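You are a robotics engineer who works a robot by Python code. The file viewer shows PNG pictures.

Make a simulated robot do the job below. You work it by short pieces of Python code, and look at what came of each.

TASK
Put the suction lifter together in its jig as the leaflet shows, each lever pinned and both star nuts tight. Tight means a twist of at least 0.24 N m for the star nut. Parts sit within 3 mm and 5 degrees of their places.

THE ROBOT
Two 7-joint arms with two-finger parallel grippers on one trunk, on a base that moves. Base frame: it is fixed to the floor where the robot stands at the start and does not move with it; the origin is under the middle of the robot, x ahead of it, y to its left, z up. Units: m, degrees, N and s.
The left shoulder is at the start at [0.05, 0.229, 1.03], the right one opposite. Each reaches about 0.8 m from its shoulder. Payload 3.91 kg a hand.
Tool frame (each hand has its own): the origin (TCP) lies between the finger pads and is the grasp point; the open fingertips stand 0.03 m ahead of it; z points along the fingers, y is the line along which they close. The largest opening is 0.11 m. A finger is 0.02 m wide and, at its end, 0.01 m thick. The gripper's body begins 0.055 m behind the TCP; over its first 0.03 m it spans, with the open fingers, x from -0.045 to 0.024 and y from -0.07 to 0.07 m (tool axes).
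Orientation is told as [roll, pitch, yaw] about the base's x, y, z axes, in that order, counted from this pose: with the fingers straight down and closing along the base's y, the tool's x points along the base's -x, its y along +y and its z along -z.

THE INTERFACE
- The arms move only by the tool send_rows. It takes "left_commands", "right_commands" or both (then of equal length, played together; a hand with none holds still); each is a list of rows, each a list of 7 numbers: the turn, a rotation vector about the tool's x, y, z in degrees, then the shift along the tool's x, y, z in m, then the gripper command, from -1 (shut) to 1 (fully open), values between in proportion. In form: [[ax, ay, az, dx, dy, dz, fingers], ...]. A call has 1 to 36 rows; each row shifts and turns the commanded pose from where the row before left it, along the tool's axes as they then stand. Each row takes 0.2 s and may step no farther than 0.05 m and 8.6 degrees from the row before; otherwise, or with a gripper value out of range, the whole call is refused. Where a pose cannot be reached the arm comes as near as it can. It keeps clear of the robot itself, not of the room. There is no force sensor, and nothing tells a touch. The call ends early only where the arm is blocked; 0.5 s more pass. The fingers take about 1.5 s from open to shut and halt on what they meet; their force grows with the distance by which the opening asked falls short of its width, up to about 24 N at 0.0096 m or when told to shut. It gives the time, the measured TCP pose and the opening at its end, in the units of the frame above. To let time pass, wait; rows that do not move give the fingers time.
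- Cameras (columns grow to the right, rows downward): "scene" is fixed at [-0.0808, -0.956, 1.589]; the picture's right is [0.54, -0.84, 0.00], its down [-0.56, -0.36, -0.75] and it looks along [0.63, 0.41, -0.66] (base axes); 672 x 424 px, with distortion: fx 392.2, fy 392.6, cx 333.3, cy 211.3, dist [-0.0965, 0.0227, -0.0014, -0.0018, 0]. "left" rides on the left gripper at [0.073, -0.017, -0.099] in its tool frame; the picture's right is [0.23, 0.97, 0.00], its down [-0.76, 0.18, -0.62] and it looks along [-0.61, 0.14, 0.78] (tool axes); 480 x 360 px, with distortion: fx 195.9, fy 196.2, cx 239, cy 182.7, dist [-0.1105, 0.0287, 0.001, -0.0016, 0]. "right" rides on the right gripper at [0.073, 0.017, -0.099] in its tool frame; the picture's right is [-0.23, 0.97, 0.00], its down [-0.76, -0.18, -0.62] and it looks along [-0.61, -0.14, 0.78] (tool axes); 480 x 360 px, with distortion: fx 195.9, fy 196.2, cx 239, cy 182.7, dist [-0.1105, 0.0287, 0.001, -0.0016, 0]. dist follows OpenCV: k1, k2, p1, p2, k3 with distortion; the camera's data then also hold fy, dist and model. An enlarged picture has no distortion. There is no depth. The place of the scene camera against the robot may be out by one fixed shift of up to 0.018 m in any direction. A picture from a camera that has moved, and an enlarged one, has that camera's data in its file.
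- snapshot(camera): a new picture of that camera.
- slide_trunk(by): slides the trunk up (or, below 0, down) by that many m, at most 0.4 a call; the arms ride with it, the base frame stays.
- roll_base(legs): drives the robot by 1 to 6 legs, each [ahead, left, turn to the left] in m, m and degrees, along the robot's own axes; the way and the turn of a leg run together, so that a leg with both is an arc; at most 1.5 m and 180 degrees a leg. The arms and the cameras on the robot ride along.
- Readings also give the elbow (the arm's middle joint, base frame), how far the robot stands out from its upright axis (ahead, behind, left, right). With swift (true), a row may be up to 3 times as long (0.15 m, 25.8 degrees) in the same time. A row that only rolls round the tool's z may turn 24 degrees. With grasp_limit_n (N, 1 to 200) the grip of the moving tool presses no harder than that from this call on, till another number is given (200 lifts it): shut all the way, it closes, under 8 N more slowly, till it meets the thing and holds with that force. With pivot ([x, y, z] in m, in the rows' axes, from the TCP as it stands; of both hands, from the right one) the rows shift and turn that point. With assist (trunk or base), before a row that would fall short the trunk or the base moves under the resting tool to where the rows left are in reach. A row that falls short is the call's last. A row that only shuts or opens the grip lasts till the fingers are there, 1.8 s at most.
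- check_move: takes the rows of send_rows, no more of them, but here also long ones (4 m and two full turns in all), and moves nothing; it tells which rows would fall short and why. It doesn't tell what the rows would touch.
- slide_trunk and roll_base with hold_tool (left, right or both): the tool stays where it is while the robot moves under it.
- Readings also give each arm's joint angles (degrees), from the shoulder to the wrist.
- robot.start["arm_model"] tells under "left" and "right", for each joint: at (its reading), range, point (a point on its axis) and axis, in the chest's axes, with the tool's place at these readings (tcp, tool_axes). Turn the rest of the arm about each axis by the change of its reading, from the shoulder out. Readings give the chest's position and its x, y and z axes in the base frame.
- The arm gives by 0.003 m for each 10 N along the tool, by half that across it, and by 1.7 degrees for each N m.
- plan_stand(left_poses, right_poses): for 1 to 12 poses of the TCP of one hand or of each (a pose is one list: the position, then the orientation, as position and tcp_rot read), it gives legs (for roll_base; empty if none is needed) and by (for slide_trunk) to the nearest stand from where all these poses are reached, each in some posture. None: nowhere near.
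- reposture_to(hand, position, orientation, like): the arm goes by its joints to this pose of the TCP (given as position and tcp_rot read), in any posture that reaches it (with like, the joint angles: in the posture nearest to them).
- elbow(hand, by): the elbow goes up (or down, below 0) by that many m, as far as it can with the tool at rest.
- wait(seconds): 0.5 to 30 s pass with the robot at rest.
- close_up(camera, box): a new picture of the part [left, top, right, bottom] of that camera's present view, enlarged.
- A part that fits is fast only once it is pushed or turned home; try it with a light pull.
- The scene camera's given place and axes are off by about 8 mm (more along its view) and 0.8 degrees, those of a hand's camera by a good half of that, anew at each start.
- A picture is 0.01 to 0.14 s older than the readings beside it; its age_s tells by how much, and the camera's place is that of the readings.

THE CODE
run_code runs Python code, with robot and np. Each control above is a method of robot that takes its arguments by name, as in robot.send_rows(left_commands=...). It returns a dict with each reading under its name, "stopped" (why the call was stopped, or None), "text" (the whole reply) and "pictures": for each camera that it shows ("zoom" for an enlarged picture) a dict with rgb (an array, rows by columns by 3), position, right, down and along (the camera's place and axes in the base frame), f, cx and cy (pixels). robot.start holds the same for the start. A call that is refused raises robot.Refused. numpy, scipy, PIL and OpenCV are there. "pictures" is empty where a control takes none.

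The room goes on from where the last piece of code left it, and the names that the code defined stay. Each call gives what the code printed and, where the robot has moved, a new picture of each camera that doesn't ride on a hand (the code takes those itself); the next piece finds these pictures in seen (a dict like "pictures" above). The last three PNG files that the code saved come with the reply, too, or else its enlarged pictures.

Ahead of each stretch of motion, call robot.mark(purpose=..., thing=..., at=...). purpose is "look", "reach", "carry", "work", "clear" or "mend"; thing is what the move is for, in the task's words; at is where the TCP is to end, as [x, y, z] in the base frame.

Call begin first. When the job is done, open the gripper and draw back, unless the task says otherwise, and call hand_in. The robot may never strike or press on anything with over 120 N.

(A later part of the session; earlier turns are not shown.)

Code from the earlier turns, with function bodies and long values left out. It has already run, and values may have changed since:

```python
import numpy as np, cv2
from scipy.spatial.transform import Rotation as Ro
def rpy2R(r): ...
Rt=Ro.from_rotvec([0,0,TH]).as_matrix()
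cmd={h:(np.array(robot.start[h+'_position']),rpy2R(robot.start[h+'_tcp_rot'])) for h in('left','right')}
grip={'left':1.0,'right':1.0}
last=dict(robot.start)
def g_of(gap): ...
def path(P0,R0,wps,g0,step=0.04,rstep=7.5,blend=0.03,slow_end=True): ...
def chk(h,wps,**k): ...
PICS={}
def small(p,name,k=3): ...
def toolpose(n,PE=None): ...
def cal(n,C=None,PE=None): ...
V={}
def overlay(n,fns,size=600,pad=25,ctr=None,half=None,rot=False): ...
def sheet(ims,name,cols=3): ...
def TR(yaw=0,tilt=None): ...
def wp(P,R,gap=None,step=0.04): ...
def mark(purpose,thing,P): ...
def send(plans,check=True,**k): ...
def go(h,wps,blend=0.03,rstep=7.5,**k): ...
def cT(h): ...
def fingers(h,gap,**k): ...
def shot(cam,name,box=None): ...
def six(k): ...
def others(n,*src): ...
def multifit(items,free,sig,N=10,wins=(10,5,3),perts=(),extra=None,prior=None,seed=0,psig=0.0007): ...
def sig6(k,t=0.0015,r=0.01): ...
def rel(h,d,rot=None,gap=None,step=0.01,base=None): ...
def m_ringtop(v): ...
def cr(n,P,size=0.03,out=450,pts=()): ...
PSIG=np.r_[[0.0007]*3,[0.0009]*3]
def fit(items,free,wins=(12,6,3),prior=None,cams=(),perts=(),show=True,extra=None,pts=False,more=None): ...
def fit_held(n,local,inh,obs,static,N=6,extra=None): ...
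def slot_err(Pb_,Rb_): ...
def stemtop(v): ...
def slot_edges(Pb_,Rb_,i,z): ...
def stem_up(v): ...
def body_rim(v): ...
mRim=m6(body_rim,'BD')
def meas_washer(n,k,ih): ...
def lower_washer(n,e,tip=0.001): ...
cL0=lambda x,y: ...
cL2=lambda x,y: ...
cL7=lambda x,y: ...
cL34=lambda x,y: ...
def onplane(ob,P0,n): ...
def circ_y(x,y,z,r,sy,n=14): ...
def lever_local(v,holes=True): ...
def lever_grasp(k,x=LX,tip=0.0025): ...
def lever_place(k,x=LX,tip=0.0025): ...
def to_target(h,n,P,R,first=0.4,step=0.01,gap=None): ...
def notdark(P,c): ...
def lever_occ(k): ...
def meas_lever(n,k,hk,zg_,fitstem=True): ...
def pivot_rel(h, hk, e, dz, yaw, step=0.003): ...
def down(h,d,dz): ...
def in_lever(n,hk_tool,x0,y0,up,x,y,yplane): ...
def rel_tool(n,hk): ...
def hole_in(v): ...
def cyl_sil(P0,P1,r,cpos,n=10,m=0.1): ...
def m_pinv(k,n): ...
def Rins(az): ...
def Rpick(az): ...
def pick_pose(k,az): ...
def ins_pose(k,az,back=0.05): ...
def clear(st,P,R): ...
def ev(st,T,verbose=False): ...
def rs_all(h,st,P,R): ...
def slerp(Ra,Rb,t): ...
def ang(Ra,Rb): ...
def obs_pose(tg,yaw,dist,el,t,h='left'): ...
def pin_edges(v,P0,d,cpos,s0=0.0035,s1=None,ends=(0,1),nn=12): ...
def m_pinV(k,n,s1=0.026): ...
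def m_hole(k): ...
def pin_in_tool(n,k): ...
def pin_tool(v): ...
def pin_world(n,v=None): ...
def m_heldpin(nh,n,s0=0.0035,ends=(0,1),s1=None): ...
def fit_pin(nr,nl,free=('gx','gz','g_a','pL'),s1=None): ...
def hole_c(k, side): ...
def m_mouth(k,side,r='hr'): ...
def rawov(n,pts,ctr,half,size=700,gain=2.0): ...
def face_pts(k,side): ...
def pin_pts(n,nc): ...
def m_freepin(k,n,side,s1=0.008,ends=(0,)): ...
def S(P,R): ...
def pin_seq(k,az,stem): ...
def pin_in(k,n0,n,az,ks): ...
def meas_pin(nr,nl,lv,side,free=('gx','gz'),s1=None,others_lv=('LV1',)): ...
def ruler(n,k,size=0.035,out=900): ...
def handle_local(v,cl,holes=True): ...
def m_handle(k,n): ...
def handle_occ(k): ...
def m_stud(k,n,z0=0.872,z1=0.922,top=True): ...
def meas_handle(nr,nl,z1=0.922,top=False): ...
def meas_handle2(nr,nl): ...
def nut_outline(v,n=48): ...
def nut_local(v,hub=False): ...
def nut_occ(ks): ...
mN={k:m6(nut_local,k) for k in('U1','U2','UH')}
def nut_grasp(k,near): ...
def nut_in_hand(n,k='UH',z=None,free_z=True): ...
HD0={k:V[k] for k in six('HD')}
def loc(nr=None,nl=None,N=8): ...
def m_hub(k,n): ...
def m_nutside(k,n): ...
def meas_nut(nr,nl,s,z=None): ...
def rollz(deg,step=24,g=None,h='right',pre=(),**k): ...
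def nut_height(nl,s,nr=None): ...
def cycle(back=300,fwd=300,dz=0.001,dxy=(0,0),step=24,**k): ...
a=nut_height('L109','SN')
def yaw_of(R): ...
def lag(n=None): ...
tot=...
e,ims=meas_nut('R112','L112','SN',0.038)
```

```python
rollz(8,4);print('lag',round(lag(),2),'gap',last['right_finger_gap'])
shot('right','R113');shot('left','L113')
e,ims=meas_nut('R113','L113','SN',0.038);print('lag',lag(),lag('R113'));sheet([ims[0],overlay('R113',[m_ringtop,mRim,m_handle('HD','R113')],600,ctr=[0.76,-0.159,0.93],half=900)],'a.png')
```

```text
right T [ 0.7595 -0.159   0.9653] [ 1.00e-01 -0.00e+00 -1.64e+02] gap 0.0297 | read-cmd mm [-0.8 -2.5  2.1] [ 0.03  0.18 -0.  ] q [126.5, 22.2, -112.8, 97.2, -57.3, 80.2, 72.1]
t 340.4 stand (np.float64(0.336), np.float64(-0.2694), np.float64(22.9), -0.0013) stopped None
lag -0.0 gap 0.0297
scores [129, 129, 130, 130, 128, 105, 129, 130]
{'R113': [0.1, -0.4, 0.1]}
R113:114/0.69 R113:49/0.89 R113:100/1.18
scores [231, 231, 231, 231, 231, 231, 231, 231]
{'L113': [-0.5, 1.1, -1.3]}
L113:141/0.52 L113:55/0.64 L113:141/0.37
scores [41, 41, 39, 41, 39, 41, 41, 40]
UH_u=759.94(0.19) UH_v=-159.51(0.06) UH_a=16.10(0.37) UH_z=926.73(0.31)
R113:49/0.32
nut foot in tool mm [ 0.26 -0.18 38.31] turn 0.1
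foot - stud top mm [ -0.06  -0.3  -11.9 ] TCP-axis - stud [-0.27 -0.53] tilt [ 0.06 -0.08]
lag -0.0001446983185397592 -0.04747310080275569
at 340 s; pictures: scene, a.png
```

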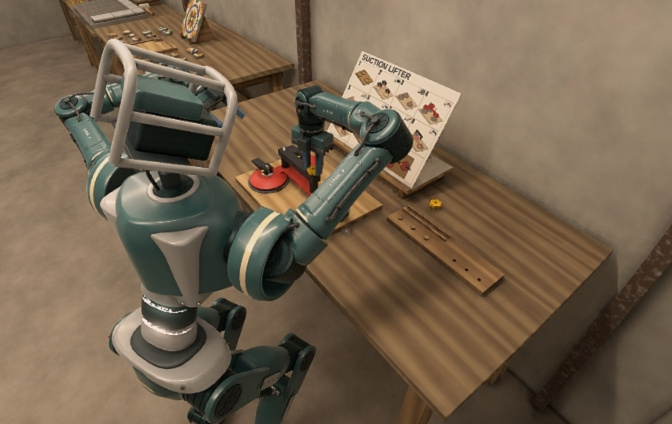

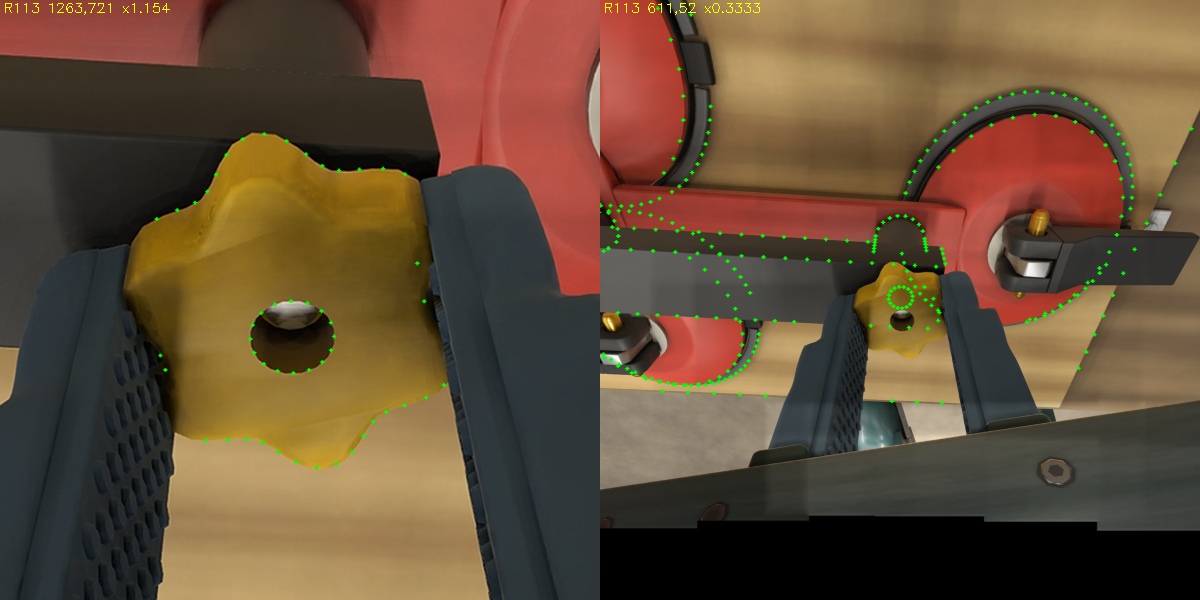

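```python
tot=88
for i in range(6):
    rollz(10,5);tot+=10
    print('   total',tot,'lag',round(lag(),2),'gap',last['right_finger_gap'])
    if lag()>0.55 or last['right_finger_gap']>0.0300: break
shot('right','R114');shot('left','L114')
e,ims=meas_nut('R114','L114','SN',0.038);print('lag',lag(),lag('R114'));sheet([ims[0],nut_height('L114','SN')],'a.png')
```

```text
right T [ 0.7596 -0.1589  0.9653] [   0.2    0.  -174.1] gap 0.0298 | read-cmd mm [-0.8 -2.4  2.1] [-0.07  0.19 -0.1 ] q [127.5, 21.7, -114.2, 97.1, -56.2, 79.3, 81.7]
t 341.3 stand (np.float64(0.3359), np.float64(-0.2694), np.float64(22.9), -0.0013) stopped None
   total 98 lag -0.1 gap 0.0298
right T [ 0.7595 -0.1589  0.9653] [1.000e-01 2.000e-01 1.761e+02] gap 0.0297 | read-cmd mm [-0.9 -2.4  2.1] [0.01 0.02 0.1 ] q [128.6, 21.4, -115.5, 97.4, -55.3, 78.2, 90.9]
t 342.5 stand (np.float64(0.336), np.float64(-0.2694), np.float64(22.9), -0.0013) stopped None
   total 108 lag 0.1 gap 0.0297
right T [ 0.7595 -0.1588  0.9653] [1.000e-01 1.000e-01 1.661e+02] gap 0.0297 | read-cmd mm [-0.8 -2.3  2.1] [0.   0.14 0.1 ] q [129.6, 20.9, -116.9, 97.3, -54.2, 77.3, 100.0]
t 343.3 stand (np.float64(0.3359), np.float64(-0.2694), np.float64(22.9), -0.0013) stopped None
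   total 118 lag 0.1 gap 0.0297
right T [ 0.7596 -0.1588  0.9652] [0.000e+00 1.000e-01 1.561e+02] gap 0.0297 | read-cmd mm [-0.7 -2.2  2. ] [0.09 0.12 0.1 ] q [131.7, 20.0, -119.5, 97.2, -51.9, 75.7, 108.6]
t 344.1 stand (np.float64(0.3359), np.float64(-0.2694), np.float64(22.9), -0.0024) stopped None
   total 128 lag 0.1 gap 0.0297
right T [ 0.7596 -0.1588  0.9652] [1.000e-01 0.000e+00 1.462e+02] gap 0.0297 | read-cmd mm [-0.7 -2.2  2. ] [0.04 0.26 0.2 ] q [132.8, 19.3, -121.0, 97.2, -50.6, 74.6, 117.9]
t 344.9 stand (np.float64(0.3359), np.float64(-0.2694), np.float64(22.9), -0.0024) stopped None
   total 138 lag 0.2 gap 0.0297
right T [ 0.7597 -0.1587  0.9652] [  0.    0.  136.3] gap 0.0297 | read-cmd mm [-0.6 -2.2  2. ] [0.13 0.21 0.3 ] q [134.0, 18.6, -122.6, 97.2, -49.2, 73.5, 126.8]
t 345.7 stand (np.float64(0.336), np.float64(-0.2694), np.float64(22.9), -0.0024) stopped None
   total 148 lag 0.3 gap 0.0297
scores [102, 102, 102, 102, 102, 102, 102, 102]
{'R114': [-0.3, 0.2, 0.2]}
R114:114/0.73 R114:54/0.85 R114:23/1.45
scores [214, 214, 214, 213, 213, 211, 213, 213]
{'L114': [-0.5, 0.9, -1.5]}
L114:141/0.55 L114:56/0.77 L114:149/0.65
scores [42, 42, 40, 42, 40, 42, 41, 41]
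UH_u=759.81(0.12) UH_v=-159.31(0.15) UH_a=-43.27(0.36) UH_z=926.57(0.30)
R114:49/0.31
nut foot in tool mm [ 0.23 -0.15 38.21] turn 0.4
foot - stud top mm [ -0.19  -0.1  -12.07] TCP-axis - stud [-0.47 -0.05] tilt [0.13 0.03]
lag 0.29999954780617727 0.3730162113788795
scores [49, 49, 49, 49, 49, 49]
UH_z=926.38(0.10)
L114:45/0.33 L114:19/0.65
foot above handle mm -0.19
at 346 s; pictures: scene, a.png
```

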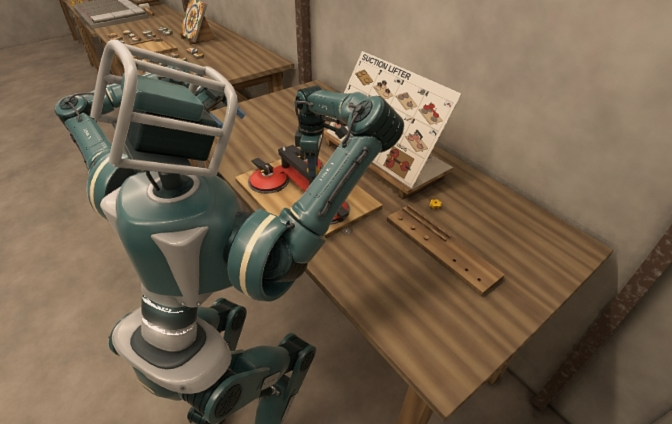

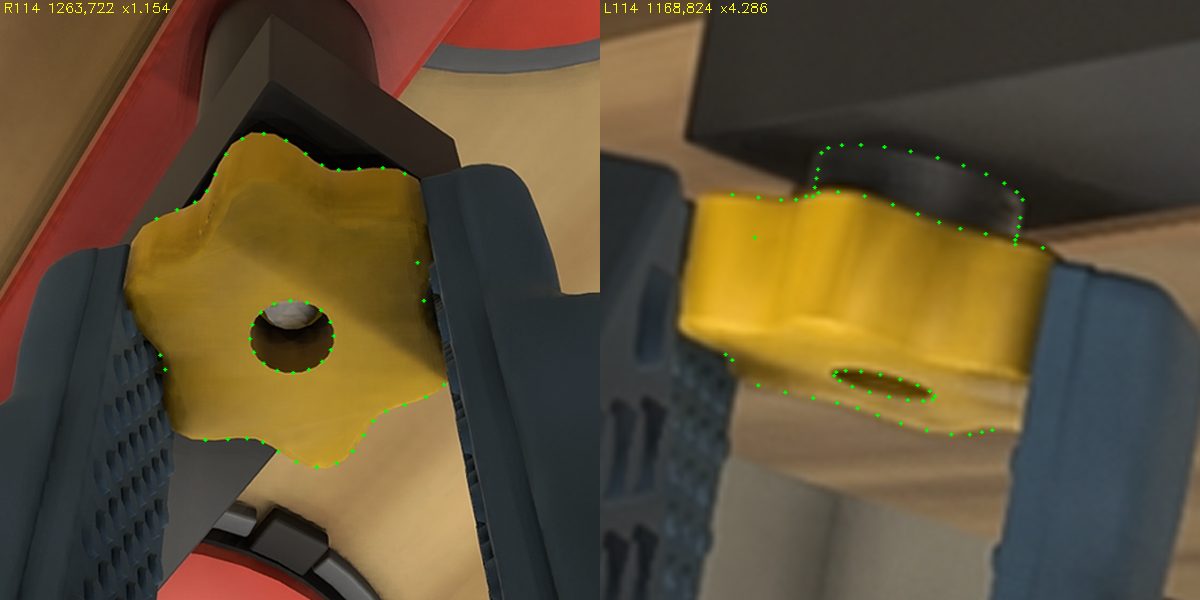

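```python
q0=list(last['right_joint angles'])
fingers('right',0.043)
shot('right','R115');shot('left','L115')
e,ims=meas_nut('R115','L115','SN',0.038);print('lag',lag(),lag('R115'))
def img_yaw(na,nb,zp=0.8366):
    # rigid motion of the camera between two pictures from tracked texture on the jig board
    a,b=cal(na),cal(nb);ga,gb=[cv2.cvtColor(c['rgb'],cv2.COLOR_RGB2GRAY) for c in(a,b)]
    sv=PSIG.copy();PSIG[3:]=0.01;PSIG[:3]=0.002;out=[]
    for n in(na,nb):
        ex0=handle_occ('HD');ex1=nut_occ(['UH'])
        fit([(m_ringtop,[n]),(mRim,[n]),(m_handle('HD',n),[n])],[],wins=(5,3),perts=[n],extra=lambda P,c:ex0(P,c)&ex1(P,c),show=False);out.append(lag(n))
    PSIG[:]=sv;return out
print(img_yaw('R114','R115'),q0,last['right_joint angles'])
sheet(ims,'a.png')
```

```text
right T [ 0.7593 -0.1585  0.9639] [-1.000e-01  0.000e+00  1.357e+02] gap 0.043 | read-cmd mm [-1.  -1.9  0.7] [ 0.2   0.14 -0.3 ] q [134.0, 18.6, -122.8, 97.3, -49.1, 73.3, 127.4]
t 346.3 stand (np.float64(0.3359), np.float64(-0.2694), np.float64(22.9), -0.0024) stopped None
scores [110, 110, 110, 109, 102, 48, 110, 110]
{'R115': [0.9, -0.6, -0.1]}
R115:106/0.68 R115:51/0.39 R115:33/1.22
scores [205, 206, 206, 206, 206, 206, 206, 206]
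{'L115': [-0.4, 0.9, -1.6]}
L115:141/0.56 L115:56/0.76 L115:149/0.74
scores [48, 48, 46, 47, 45, 48, 47, 47]
UH_u=760.05(0.10) UH_v=-159.51(0.15) UH_a=-43.70(0.33) UH_z=926.77(0.28)
R115:63/0.38
nut foot in tool mm [ 0.2  -0.09 36.83] turn 0.7
foot - stud top mm [  0.06  -0.29 -11.87] TCP-axis - stud [-0.15 -0.23] tilt [-0.02  0.08]
lag -0.2997922560740929 -0.3688406574288911
[0.4229734806992964, -0.3821840480819676] [134.0, 18.6, -122.6, 97.2, -49.2, 73.5, 126.8] [134.0, 18.6, -122.8, 97.3, -49.1, 73.3, 127.4]
at 346 s; pictures: scene, a.png
```

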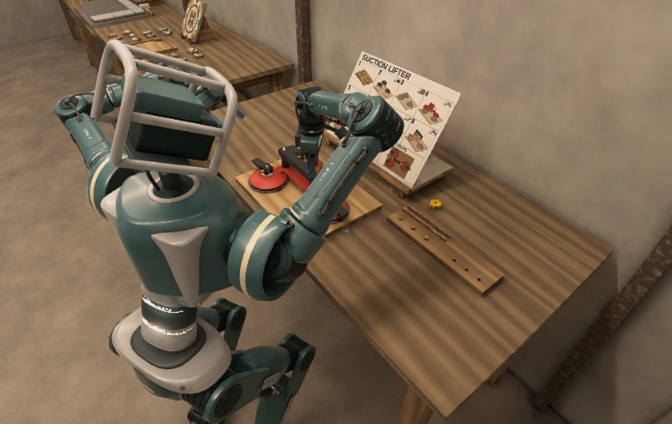

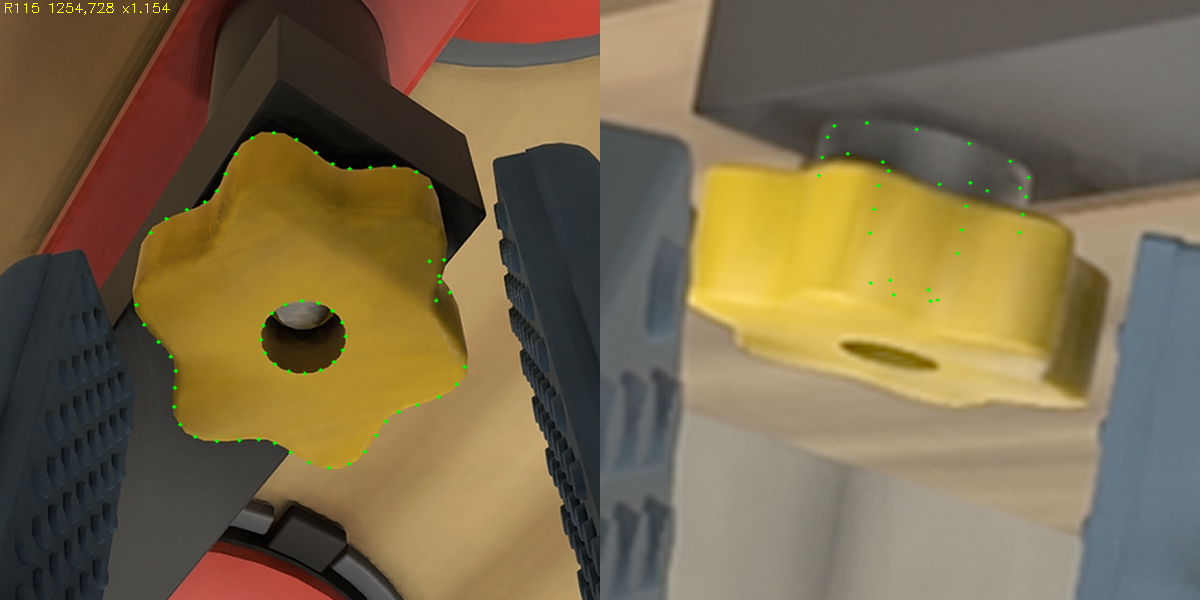

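```python
go_=g_of(0.043)
rollz(20,10,-1.0,pre=[[0,0,-24,0,0,0,go_],[0,0,-24,0,0,0,go_],[0,0,-12.5,0,0,0,go_],[0,0,0,0,0,0,go_],[0,0,0,0,0,0,-1.0]])
print('lag',round(lag(),2),'gap',last['right_finger_gap'])
if lag()<0.7 and last['right_finger_gap']<0.0301:
    rollz(15,5);print('lag',round(lag(),2),'gap',last['right_finger_gap'])
shot('right','R116');shot('left','L116')
e,ims=meas_nut('R116','L116','SN',0.037);print('lag',lag(),lag('R116'));sheet([ims[0],nut_height('L116','SN')],'a.png')
```

```text
right T [ 0.7602 -0.1596  0.962 ] [  0.    0.  176.6] gap 0.0297 | read-cmd mm [-0.2 -3.1 -1.2] [0.13 0.21 0.1 ] q [128.3, 21.5, -115.5, 97.4, -55.5, 78.1, 90.3]
t 349.5 stand (np.float64(0.3359), np.float64(-0.2694), np.float64(22.9), -0.0019) stopped None
lag 0.1 gap 0.0297
right T [ 0.7599 -0.1596  0.962 ] [  0.   0. 162.] gap 0.0297 | read-cmd mm [-0.5 -3.1 -1.2] [0.13 0.21 0.5 ] q [129.9, 20.8, -117.6, 97.4, -53.8, 76.7, 103.9]
t 350.5 stand (np.float64(0.3359), np.float64(-0.2694), np.float64(22.9), -0.0019) stopped None
lag 0.5 gap 0.0297
scores [101, 102, 100, 95, 81, 81, 102, 98]
{'R116': [0.1, 0.1, 0.7]}
R116:123/0.98 R116:47/2.26 R116:80/2.03
scores [186, 184, 186, 187, 186, 186, 186, 186]
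{'L116': [-0.5, 0.8, -1.4]}
L116:139/0.52 L116:56/0.77 L116:138/1.00
scores [41, 41, 40, 40, 37, 41, 40, 40]
UH_u=759.57(0.17) UH_v=-159.47(0.10) UH_a=-17.14(0.36) UH_z=926.22(0.31)
R116:49/0.26
nut foot in tool mm [-0.73 -0.15 36.83] turn 0.7
foot - stud top mm [ -0.42  -0.26 -12.41] TCP-axis - stud [ 0.23 -0.64] tilt [0.06 0.04]
lag 0.4999992463424729 0.6235625889113459
scores [33, 32, 32, 32, 32, 32]
UH_z=926.21(0.11)
L116:30/0.22 L116:14/1.07
foot above handle mm -0.36
at 351 s; pictures: scene, a.png
```

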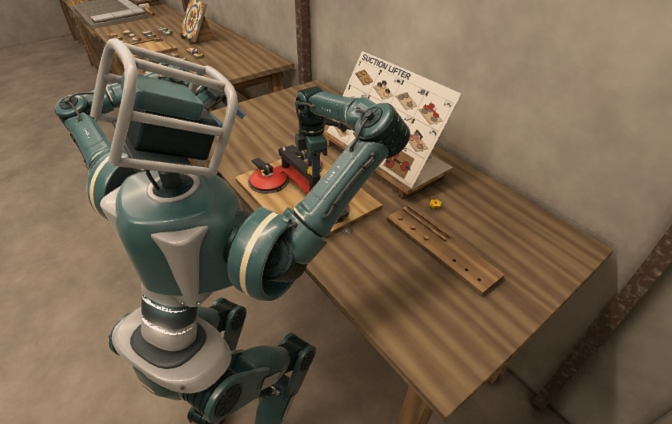

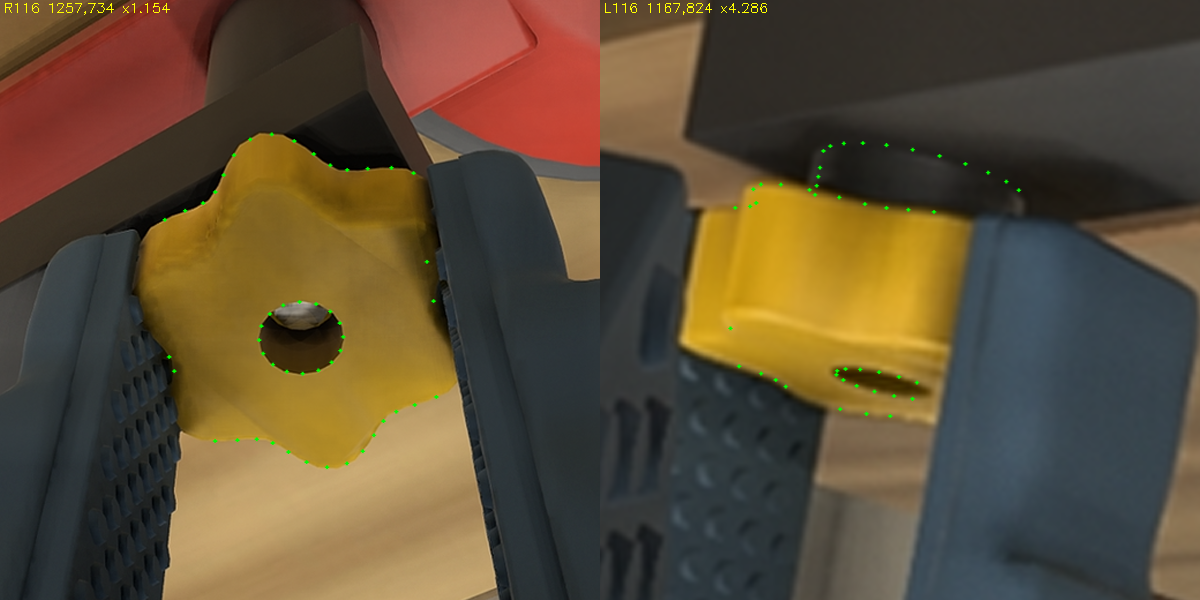

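```python
q0=list(last['right_joint angles'])
mark('clear','star nut',[0.76,-0.17,1.01])
fingers('right',0.046,grasp_limit_n=200)
shot('right','R117');shot('left','L117')
others('L117','R117')
for n in('R116','R117','L117'):
    sv=PSIG.copy();PSIG[3:]=0.004
    ex0=handle_occ('HD');ex1=nut_occ(['UH'])
    multifit([(m_ringtop,[n])],[],{},N=8,perts=[n],psig=0.001,extra=lambda P,c:ex0(P,c)&ex1(P,c));PSIG[:]=sv
print('lag',lag('R116'),lag('R117'),lag(),q0,last['right_joint angles'])
its=[(m_handle('HD',n),[n]) for n in('R117','L117')]
multifit(its,six('HD'),sig6('HD',0.0004,0.003),N=8,wins=(10,5,3),extra=lambda P,c:ex0(P,c)&ex1(P,c))
print(HD0)
sheet([overlay('R117',[m_ringtop,mRim,its[0][0]],800,ctr=[0.76,-0.159,0.93],half=800),overlay('L117',[m_ringtop,mRim,its[1][0]],800,ctr=[0.76,-0.06,0.88],half=520)],'a.png')
```

```text
right T [ 0.7601 -0.1593  0.9625] [-1.000e-01  0.000e+00  1.614e+02] gap 0.0457 | read-cmd mm [-0.3 -2.8 -0.7] [ 0.22  0.18 -0.1 ] q [130.0, 20.7, -117.7, 97.3, -53.7, 76.7, 104.4]
t 351.9 stand (np.float64(0.3359), np.float64(-0.2694), np.float64(22.9), -0.0019) stopped None
scores [74, 74, 74, 72, 32, 39, 52, 76]
{'R116': [-0.1, 0.0, 0.8]}
R116:121/0.60
scores [80, 80, 80, 80, 46, 41, 63, 80]
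{'R117': [0.5, -0.0, 0.8]}
R117:129/0.55
scores [67, 64, 66, 91, 90, 91, 67, 91]
{'L117': [-0.4, 0.9, -1.0]}
L117:139/0.50
lag 0.7617242696866358 -0.11746273359929581 -0.09979228636591053 [129.9, 20.8, -117.6, 97.4, -53.8, 76.7, 103.9] [130.0, 20.7, -117.7, 97.3, -53.7, 76.7, 104.4]
scores [168, 168, 168, 168, 168, 168, 168, 168]
HD_u=760.78(0.08) HD_v=-78.82(0.08) HD_z=864.28(0.06) HD_a=88.75(0.04) HD_rx=0.10(0.05) HD_ry=-0.25(0.10)
R117:108/0.74 L117:141/0.45
{'HD_u': 0.7609209711433983, 'HD_v': -0.07916660061002403, 'HD_z': 0.8642548434250896, 'HD_a': 1.5592515660112083, 'HD_rx': -0.00012772493873966715, 'HD_ry': -0.009794100284756094}
at 352 s; pictures: scene, a.png
```

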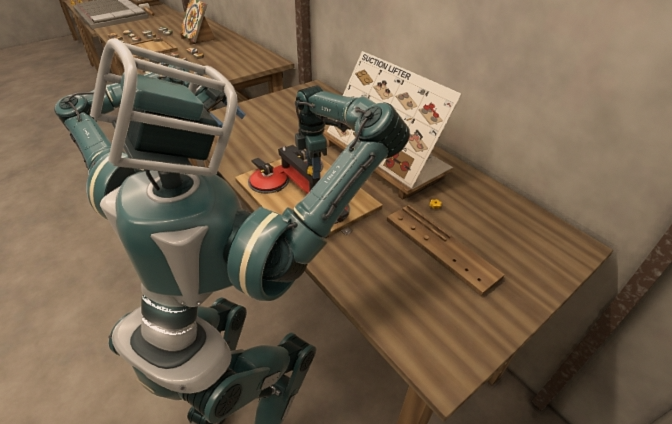

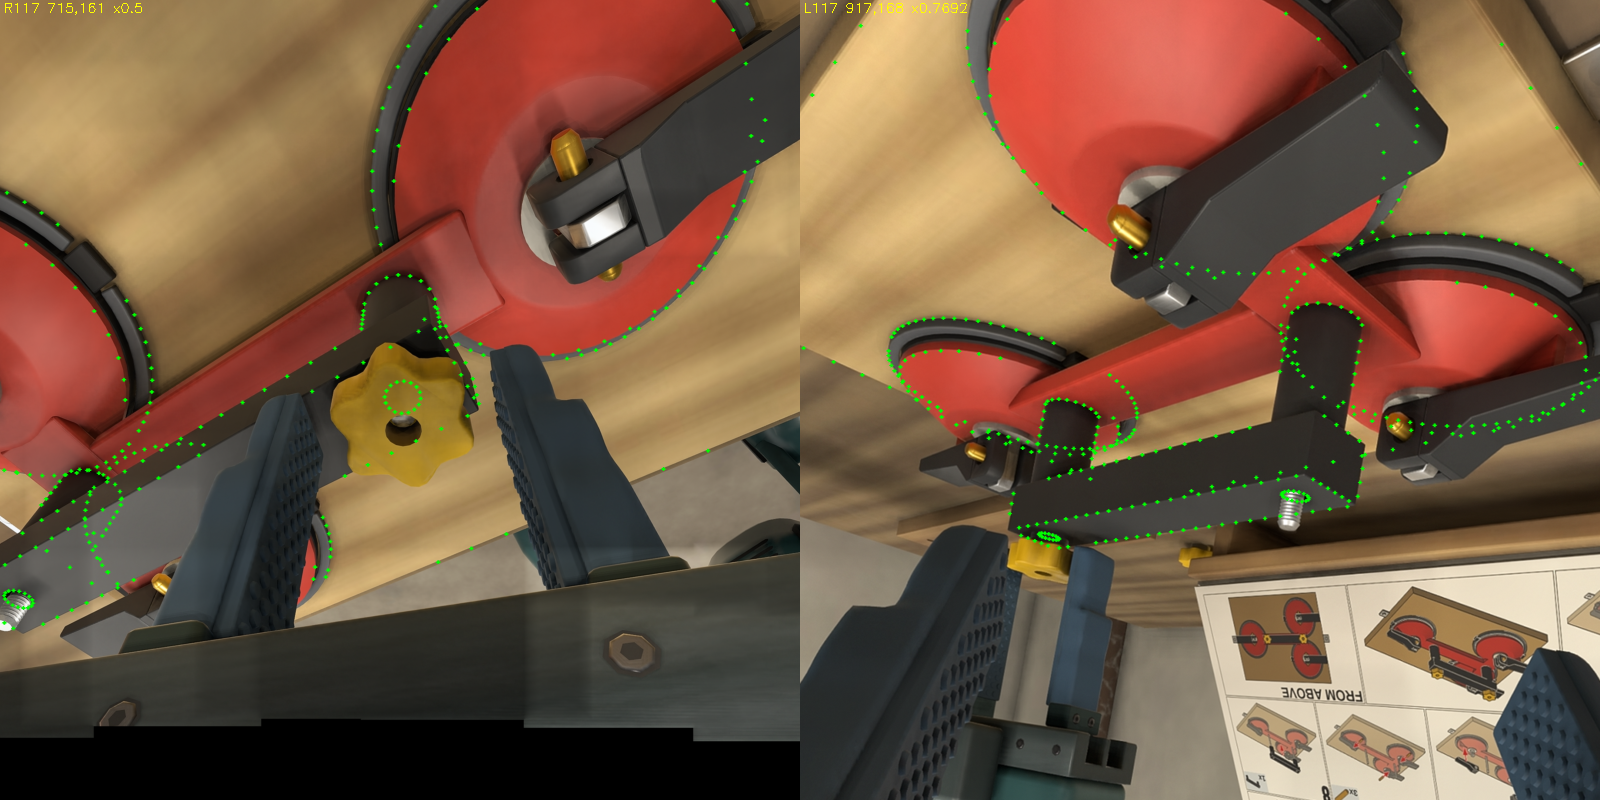

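```python
HD0={k:V[k] for k in six('HD')}
V['U1_u']-=0.0012;V['U1_v']-=0.0005
Pn,psi=nut_grasp('U1',-276);print(Pn,psi)
Pc,Rc=cT('right')
go('right',[wp(Pc+[0,-0.001,0.045],Rc,0.047,0.025)])
wr=[wp([0.88,-0.37,1.005],TR(-238),0.047),wp([1.015,-0.44,0.95],TR(psi+4),0.047),wp(Pn+[-0.002,-0.018,0.05],TR(psi),0.047,0.03),wp(Pn+[0.001,-0.006,0.03],TR(psi),0.047,0.015)]
print(chk('right',wr+[wp(Pn,TR(psi))])[:200])
mark('reach','star nut',Pn)
go('right',wr)
n='R118';shot('right',n);small(PICS[n],'a.png')
multifit([(mN['U1'],[n])],['U1_u','U1_v','U1_a'],{'U1_u':0.001,'U1_v':0.001,'U1_a':0.05},N=8,wins=(20,8,3),extra=nut_occ(['U1']))
shot('scene','S118',box=[390,110,490,230]);shot('left','L118')
sheet([overlay(n,[mN['U1']],600),cr('S118',[1.04,-0.38,0.94],0.13,600),cr('L118',[1.04,-0.38,0.96],0.13,600)[::-1,::-1]],'b.png')
```

```text
[ 1.04024984 -0.39453518  0.8545887 ] -277.66044843784766
right T [ 0.7599 -0.1605  1.0092] [-1.000e-01  0.000e+00  1.614e+02] gap 0.0457 | read-cmd mm [-0.5 -3.   1. ] [ 0.22  0.18 -0.1 ] q [134.0, 20.4, -116.1, 93.4, -49.5, 82.0, 101.8]
t 352.8 stand (np.float64(0.3359), np.float64(-0.2694), np.float64(22.9), -0.0031) stopped None
every row is in reach
right T [ 1.0399 -0.4039  0.8862] [ 0.  -0.1 82. ] gap 0.0457 | read-cmd mm [-1.3 -3.3  1.6] [ 0.1  -0.01 -0.34] q [107.7, 38.6, -121.9, 48.7, -66.0, 84.2, 126.0]
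t 356.2 stand (np.float64(0.3359), np.float64(-0.2694), np.float64(22.9), 0.0) stopped None
scores [44, 45, 45, 36, 44, 29, 42, 43]
U1_u=1039.16(0.06) U1_v=-395.39(0.05) U1_a=24.74(0.38)
R118:62/0.25
at 356 s; pictures: scene, a.png, b.png
```

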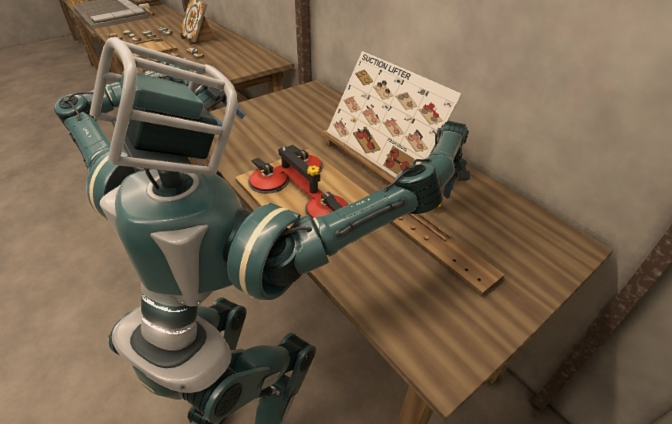

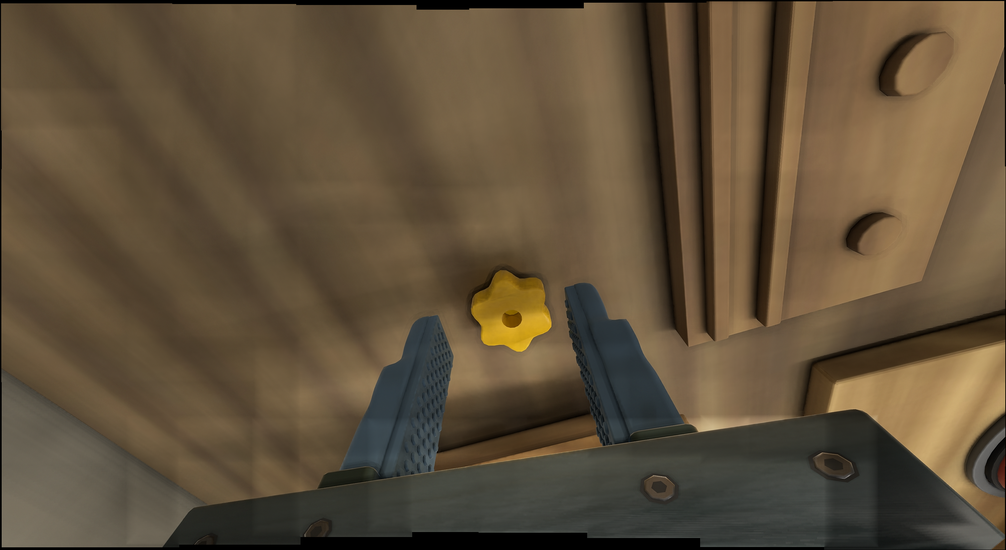

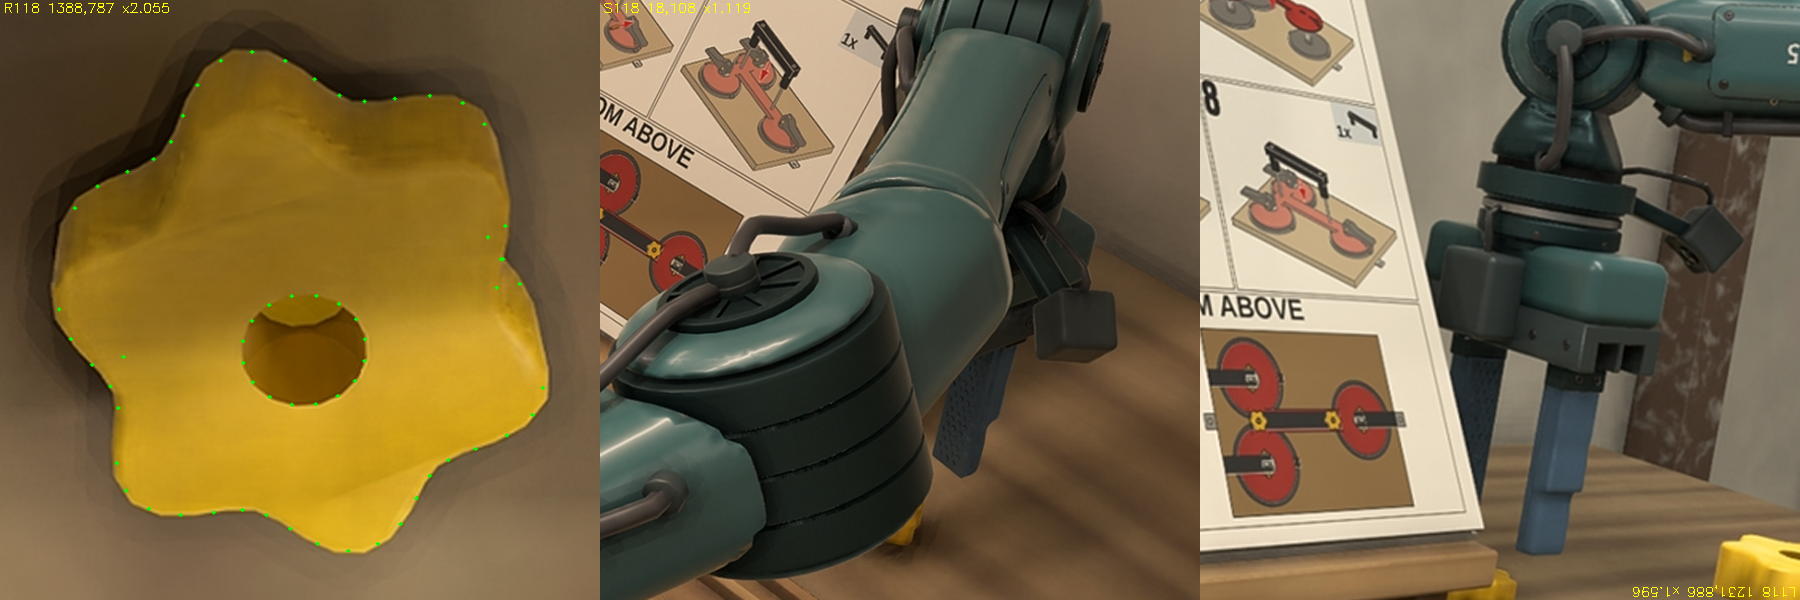

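```python
Pn,psi=nut_grasp('U1',-276)
go('right',to_target('right','R118',Pn,TR(psi),gap=0.045,step=0.009))
n='R119';shot('right',n,box=[170,80,330,220]);g,a=nut_in_hand(n)
shot('left','L119')
sheet([overlay(n,[mN['UH']],700,half=300),cr('L119',[1.04,-0.38,0.93],0.13,700)[::-1,::-1]],'a.png')
```

```text
right [  0.    8.3 -30.7] [ 0.   -0.01  2.79]
right T [ 1.0391 -0.395   0.8538] [ 0.   0.  84.7] gap 0.0457 | read-cmd mm [-2.2 -2.7 -0.1] [-0.    0.01 -0.43] q [104.4, 38.0, -121.6, 49.2, -66.5, 81.0, 124.2]
t 357.7 stand (np.float64(0.3359), np.float64(-0.2694), np.float64(22.9), 0.0) stopped None
scores [48, 48, 46, 48, 46, 48, 48, 48]
UH_u=1038.07(0.06) UH_v=-394.77(0.16) UH_a=-95.28(0.32) UH_z=818.18(0.26)
R119:62/0.41
nut foot in tool mm [-0.08  1.03 35.65] turn -0.1
at 358 s; pictures: scene, a.png
```

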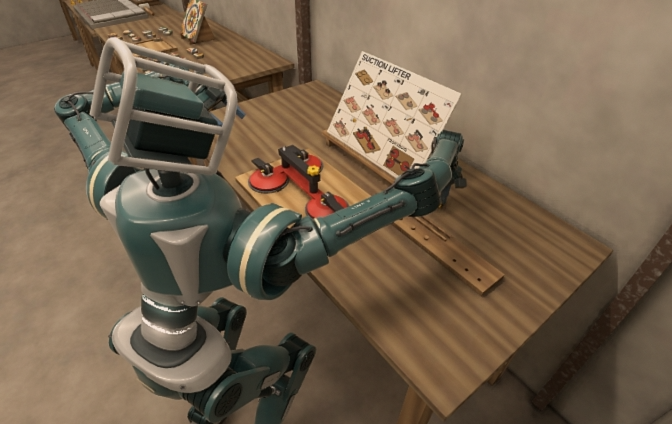

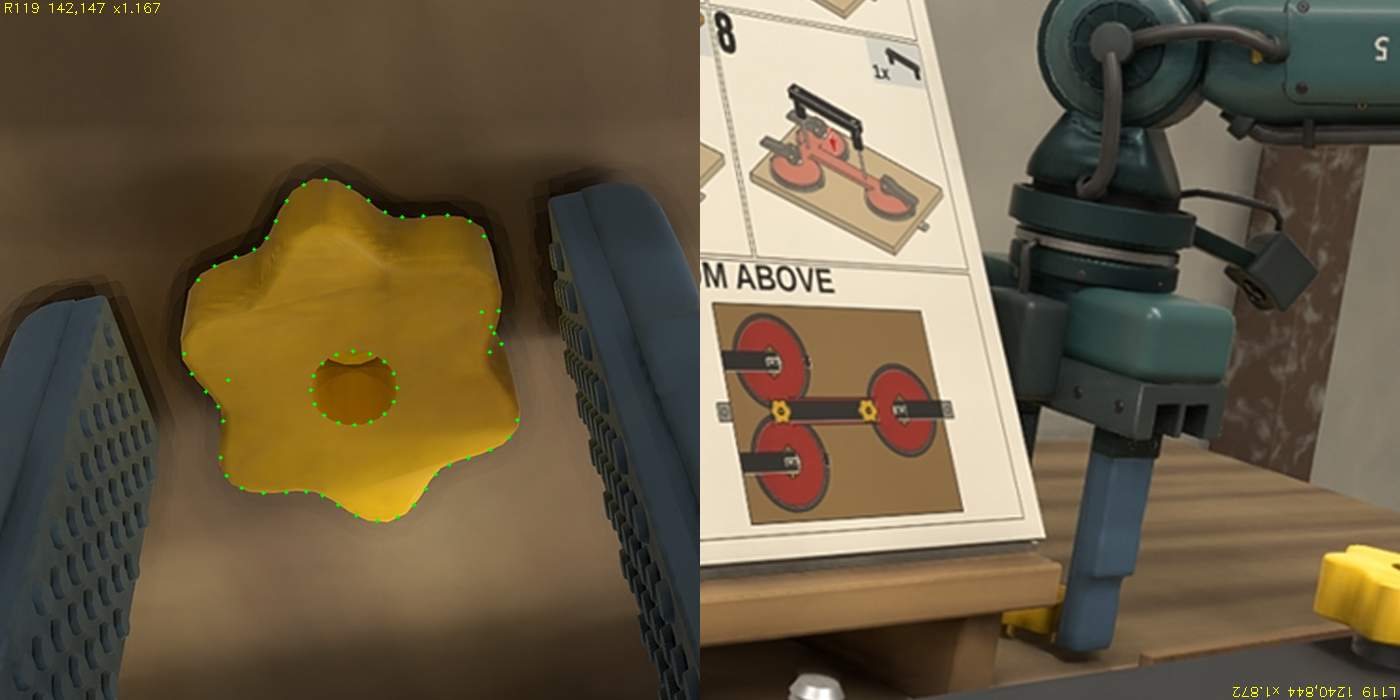

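```python
fingers('right',0)
assert 0.025<last['right_finger_gap']<0.036
NG=0.0357;o=np.array([0,-0.002,0.001])
Pt=np.array([V['SF_u']+0.0005,V['SF_v'],V['stz']+0.004+NG])
mark('carry','star nut',Pt-[0,0,0.011])
Pc,Rc=cT('right')
w1=[wp(Pc+[0,-0.012,0.035],Rc,None,0.02),wp([1.0,-0.445,0.945],TR(-255),None,0.03)]
w2=[wp([0.90,-0.37,0.995],TR(-190)),wp([0.82,-0.22,1.015],TR(-90)),wp([0.775,-0.07,1.01],TR(5)),wp(Pt+[0.002,-0.012,0.02]-o,TR(52),None,0.03)]
w3=[wp(Pt+[0,-0.001,0.008]-o,TR(66),None,0.01),wp(Pt-o,TR(66),None,0.005)]
stroke=[wp(Pt-[0,0,0.012],TR(a)) for a in(66,-10,-90,-170,-246)]
t=chk('right',w1+w2+w3+stroke);print(t[:300])
assert 'every row is in reach' in t
go('right',w1,rstep=8.4)
pl=path(*cmd['right'],w2+w3,grip['right'],rstep=8.5);print(len(pl))
send({'right':pl})
print(last["right joints allow a turn about the tool's z of"])
shot('right','R120');shot('left','L120');small(PICS['R120'],'a.png');small(PICS['L120'],'b.png')
```

```text
right T [ 1.0404 -0.3968  0.8549] [ 0.   0.  84.7] gap 0.0301 | read-cmd mm [-0.9 -4.5  1. ] [-0.    0.01 -0.43] q [104.4, 38.0, -121.5, 49.0, -66.5, 81.1, 124.0]
t 358.4 stand (np.float64(0.3359), np.float64(-0.2694), np.float64(22.9), 0.0) stopped None
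every row is in reach
right T [ 0.999  -0.4496  0.9426] [-1.000e-01 -3.000e-01  1.047e+02] gap 0.0301 | read-cmd mm [-1.  -4.6 -2.4] [ 0.32 -0.02 -0.3 ] q [118.6, 50.9, -120.3, 65.0, -70.7, 90.7, 107.7]
t 359.9 stand (np.float64(0.3359), np.float64(-0.2694), np.float64(22.9), -0.0001) stopped None
40
right T [ 7.642e-01 -5.000e-04  9.785e-01] [ 0.1 -0.4 65.8] gap 0.0301 | read-cmd mm [ 1.8 -3.4  1.2] [ 0.41 -0.07 -0.2 ] q [105.3, -6.1, -85.8, 55.5, -78.7, 100.3, -159.8]
t 368.7 stand (np.float64(0.3359), np.float64(-0.2694), np.float64(22.9), -0.0006) stopped None
[340.0, -10.0]
at 369 s; pictures: scene, a.png, b.png
```

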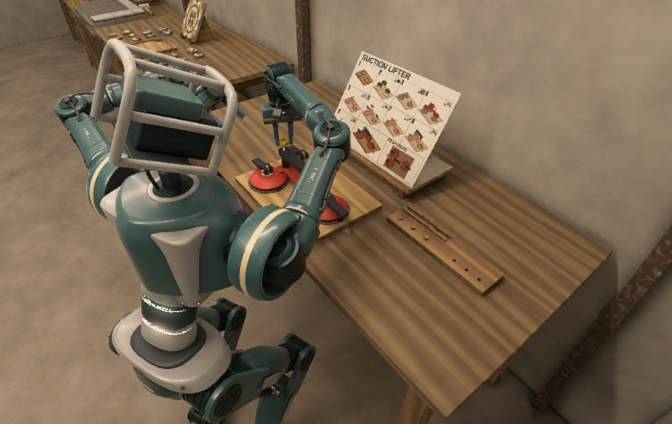

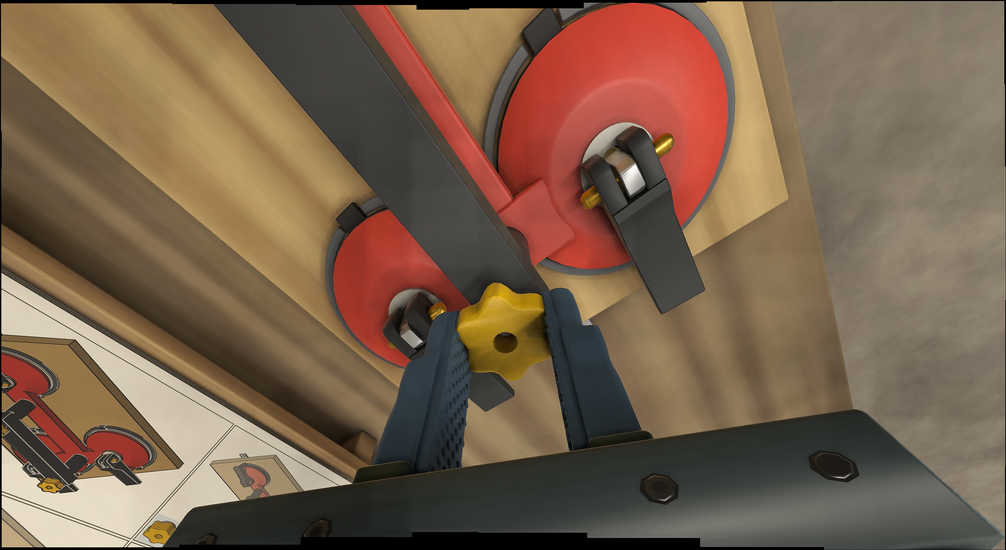

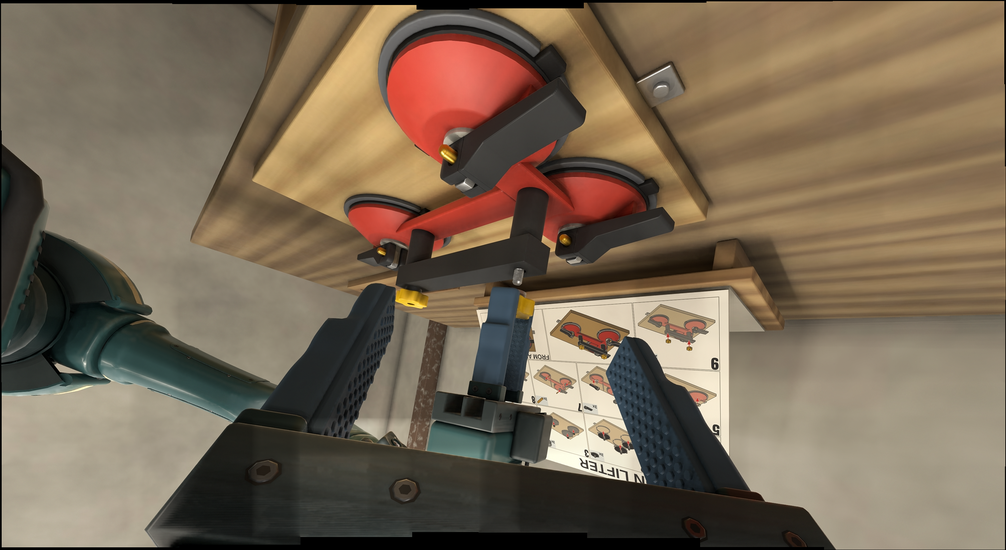

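```python
def m_thread(k,n):
    cp=cal(n)['position']
    def f(v):
        u,w=v[k+'_u'],v[k+'_v'];return cyl_sil(np.array([u,w,0.9285]),np.array([u,w,0.936]),0.0039,cp,10,0.02)
    return f
SF0=(V['SF_u'],V['SF_v'])
for n in('L98','L118','L120'):
    PICS[n].pop('others',None) if n!='L120' else others(n,'R120')
    multifit([(m_ringtop,[n])],[],{},N=8,perts=[n],psig=0.001,extra=handle_occ('HD'))
    V['SF_u']=SF0[0];fit([(m_thread('SF',n),[n])],['SF_u'],wins=(8,4,3))
V['SF_u']=SF0[0]
e,ims=meas_nut('R120','L120','SF');sheet(ims+[rawov('L118',m_thread('SF','L118')(V)[0],[*SF0,0.935],60,600,1.5)],'a.png')
```

```text
scores [92, 86, 69, 92, 91, 92, 91, 92]
{'L98': [-0.2, 0.6, -0.7]}
L98:137/0.45
SF_u=761.29(0.14)
L98:20/0.23
scores [64, 64, 65, 92, 82, 93, 65, 63]
{'L118': [-0.5, 1.1, -1.3]}
L118:138/0.50
SF_u=761.32(0.14)
L118:20/0.20
scores [66, 68, 66, 91, 83, 92, 66, 92]
{'L120': [-0.4, 0.9, -1.3]}
L120:138/0.51
SF_u=761.34(0.13)
L120:20/0.14
scores [100, 100, 100, 97, 100, 100, 100, 100]
{'R120': [-0.4, 0.6, 0.6]}
R120:78/0.51 R120:39/0.44 R120:48/0.77
scores [226, 225, 225, 226, 226, 226, 226, 226]
{'L120': [-0.5, 1.0, -1.1]}
L120:137/0.56 L120:56/0.59 L120:141/0.54
scores [42, 43, 41, 42, 39, 43, 42, 42]
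UH_u=762.38(0.11) UH_v=-0.29(0.15) UH_a=-114.16(0.36) UH_z=944.11(0.29)
R120:51/0.34
nut foot in tool mm [ 0.22 -0.18 34.95] turn 0.0
foot - stud top mm [ 0.52 -1.19  5.48] TCP-axis - stud [ 0.44 -0.94] tilt [0.1  0.32]
at 369 s; pictures: a.png
```

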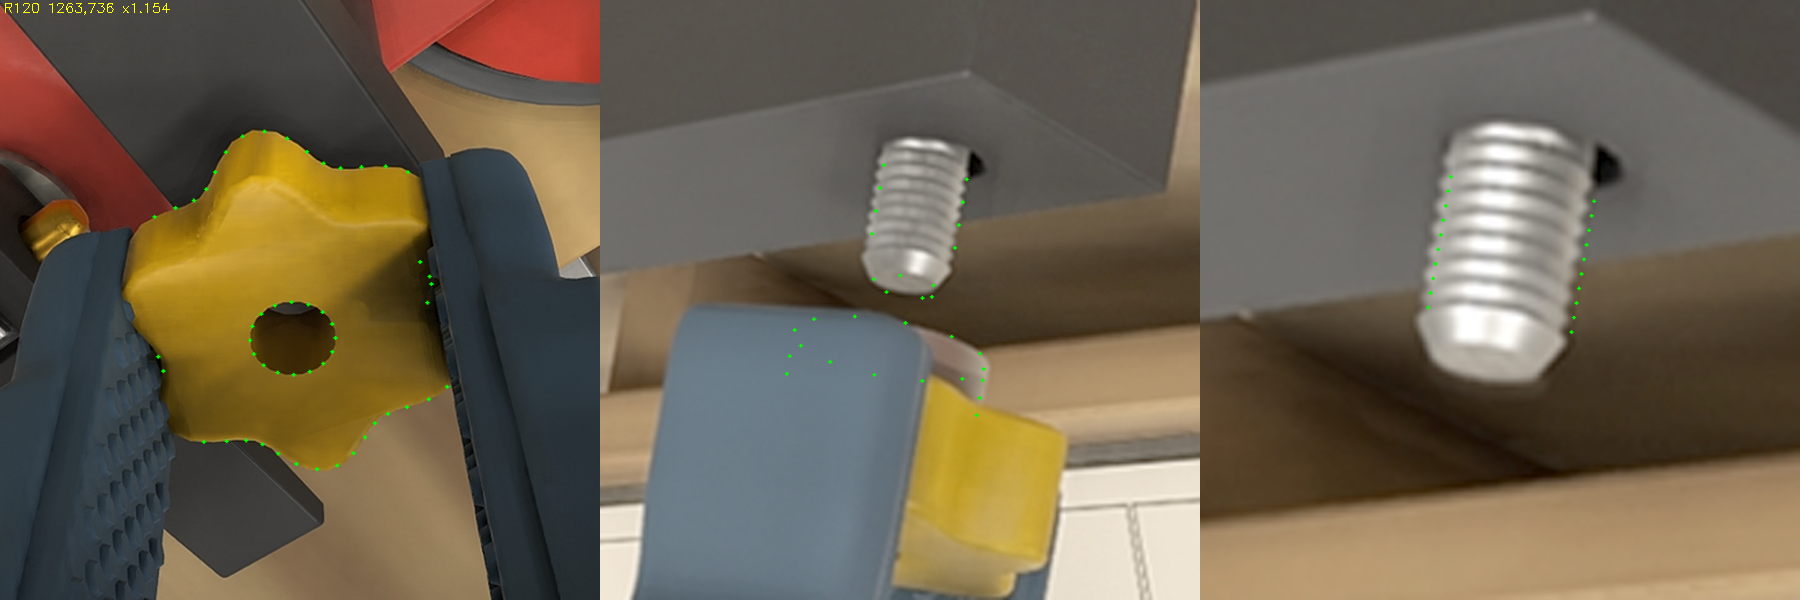

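```python
NG=0.035;V['SF_u']=0.7616;V['SF_v']=0.0007
P,R=toolpose('R120');rot=np.degrees(np.cross(R[:,2],[0,0,-1.]))*0.5
sh=np.cross(np.radians(rot),[0,0,-NG]);d=np.array([-0.0008,0.0007,0])-sh
go('right',[rel('right',d+[0,0,-0.003],rot,step=0.003),rel('right',d+[0,0,-0.0066],rot,step=0.0018)],blend=0.0005)
shot('right','R121');shot('left','L121')
e,ims=meas_nut('R121','L121','SF');sheet(ims,'a.png')
```

```text
right T [ 7.617e-01 -4.000e-04  9.738e-01] [ 0.1 -0.4 65.8] gap 0.0301 | read-cmd mm [ 0.1 -4.1  3.1] [ 0.57 -0.12 -0.2 ] q [104.6, -6.0, -86.1, 56.2, -79.1, 99.6, -159.3]
t 369.9 stand (np.float64(0.3359), np.float64(-0.2694), np.float64(22.9), -0.0006) stopped None
scores [105, 105, 105, 105, 105, 105, 105, 105]
{'R121': [-0.3, 0.1, 0.3]}
R121:80/0.48 R121:38/0.45 R121:46/1.17
scores [224, 224, 223, 224, 223, 223, 223, 223]
{'L121': [-0.4, 1.0, -1.1]}
L121:136/0.57 L121:56/0.56 L121:136/0.50
scores [41, 41, 40, 41, 38, 42, 40, 40]
UH_u=761.27(0.11) UH_v=0.71(0.16) UH_a=-114.05(0.37) UH_z=937.64(0.30)
R121:51/0.33
nut foot in tool mm [ 0.18 -0.16 35.01] turn 0.1
foot - stud top mm [-0.33  0.01 -0.99] TCP-axis - stud [-0.41  0.22] tilt [0.09 0.27]
at 370 s; pictures: scene, a.png
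```

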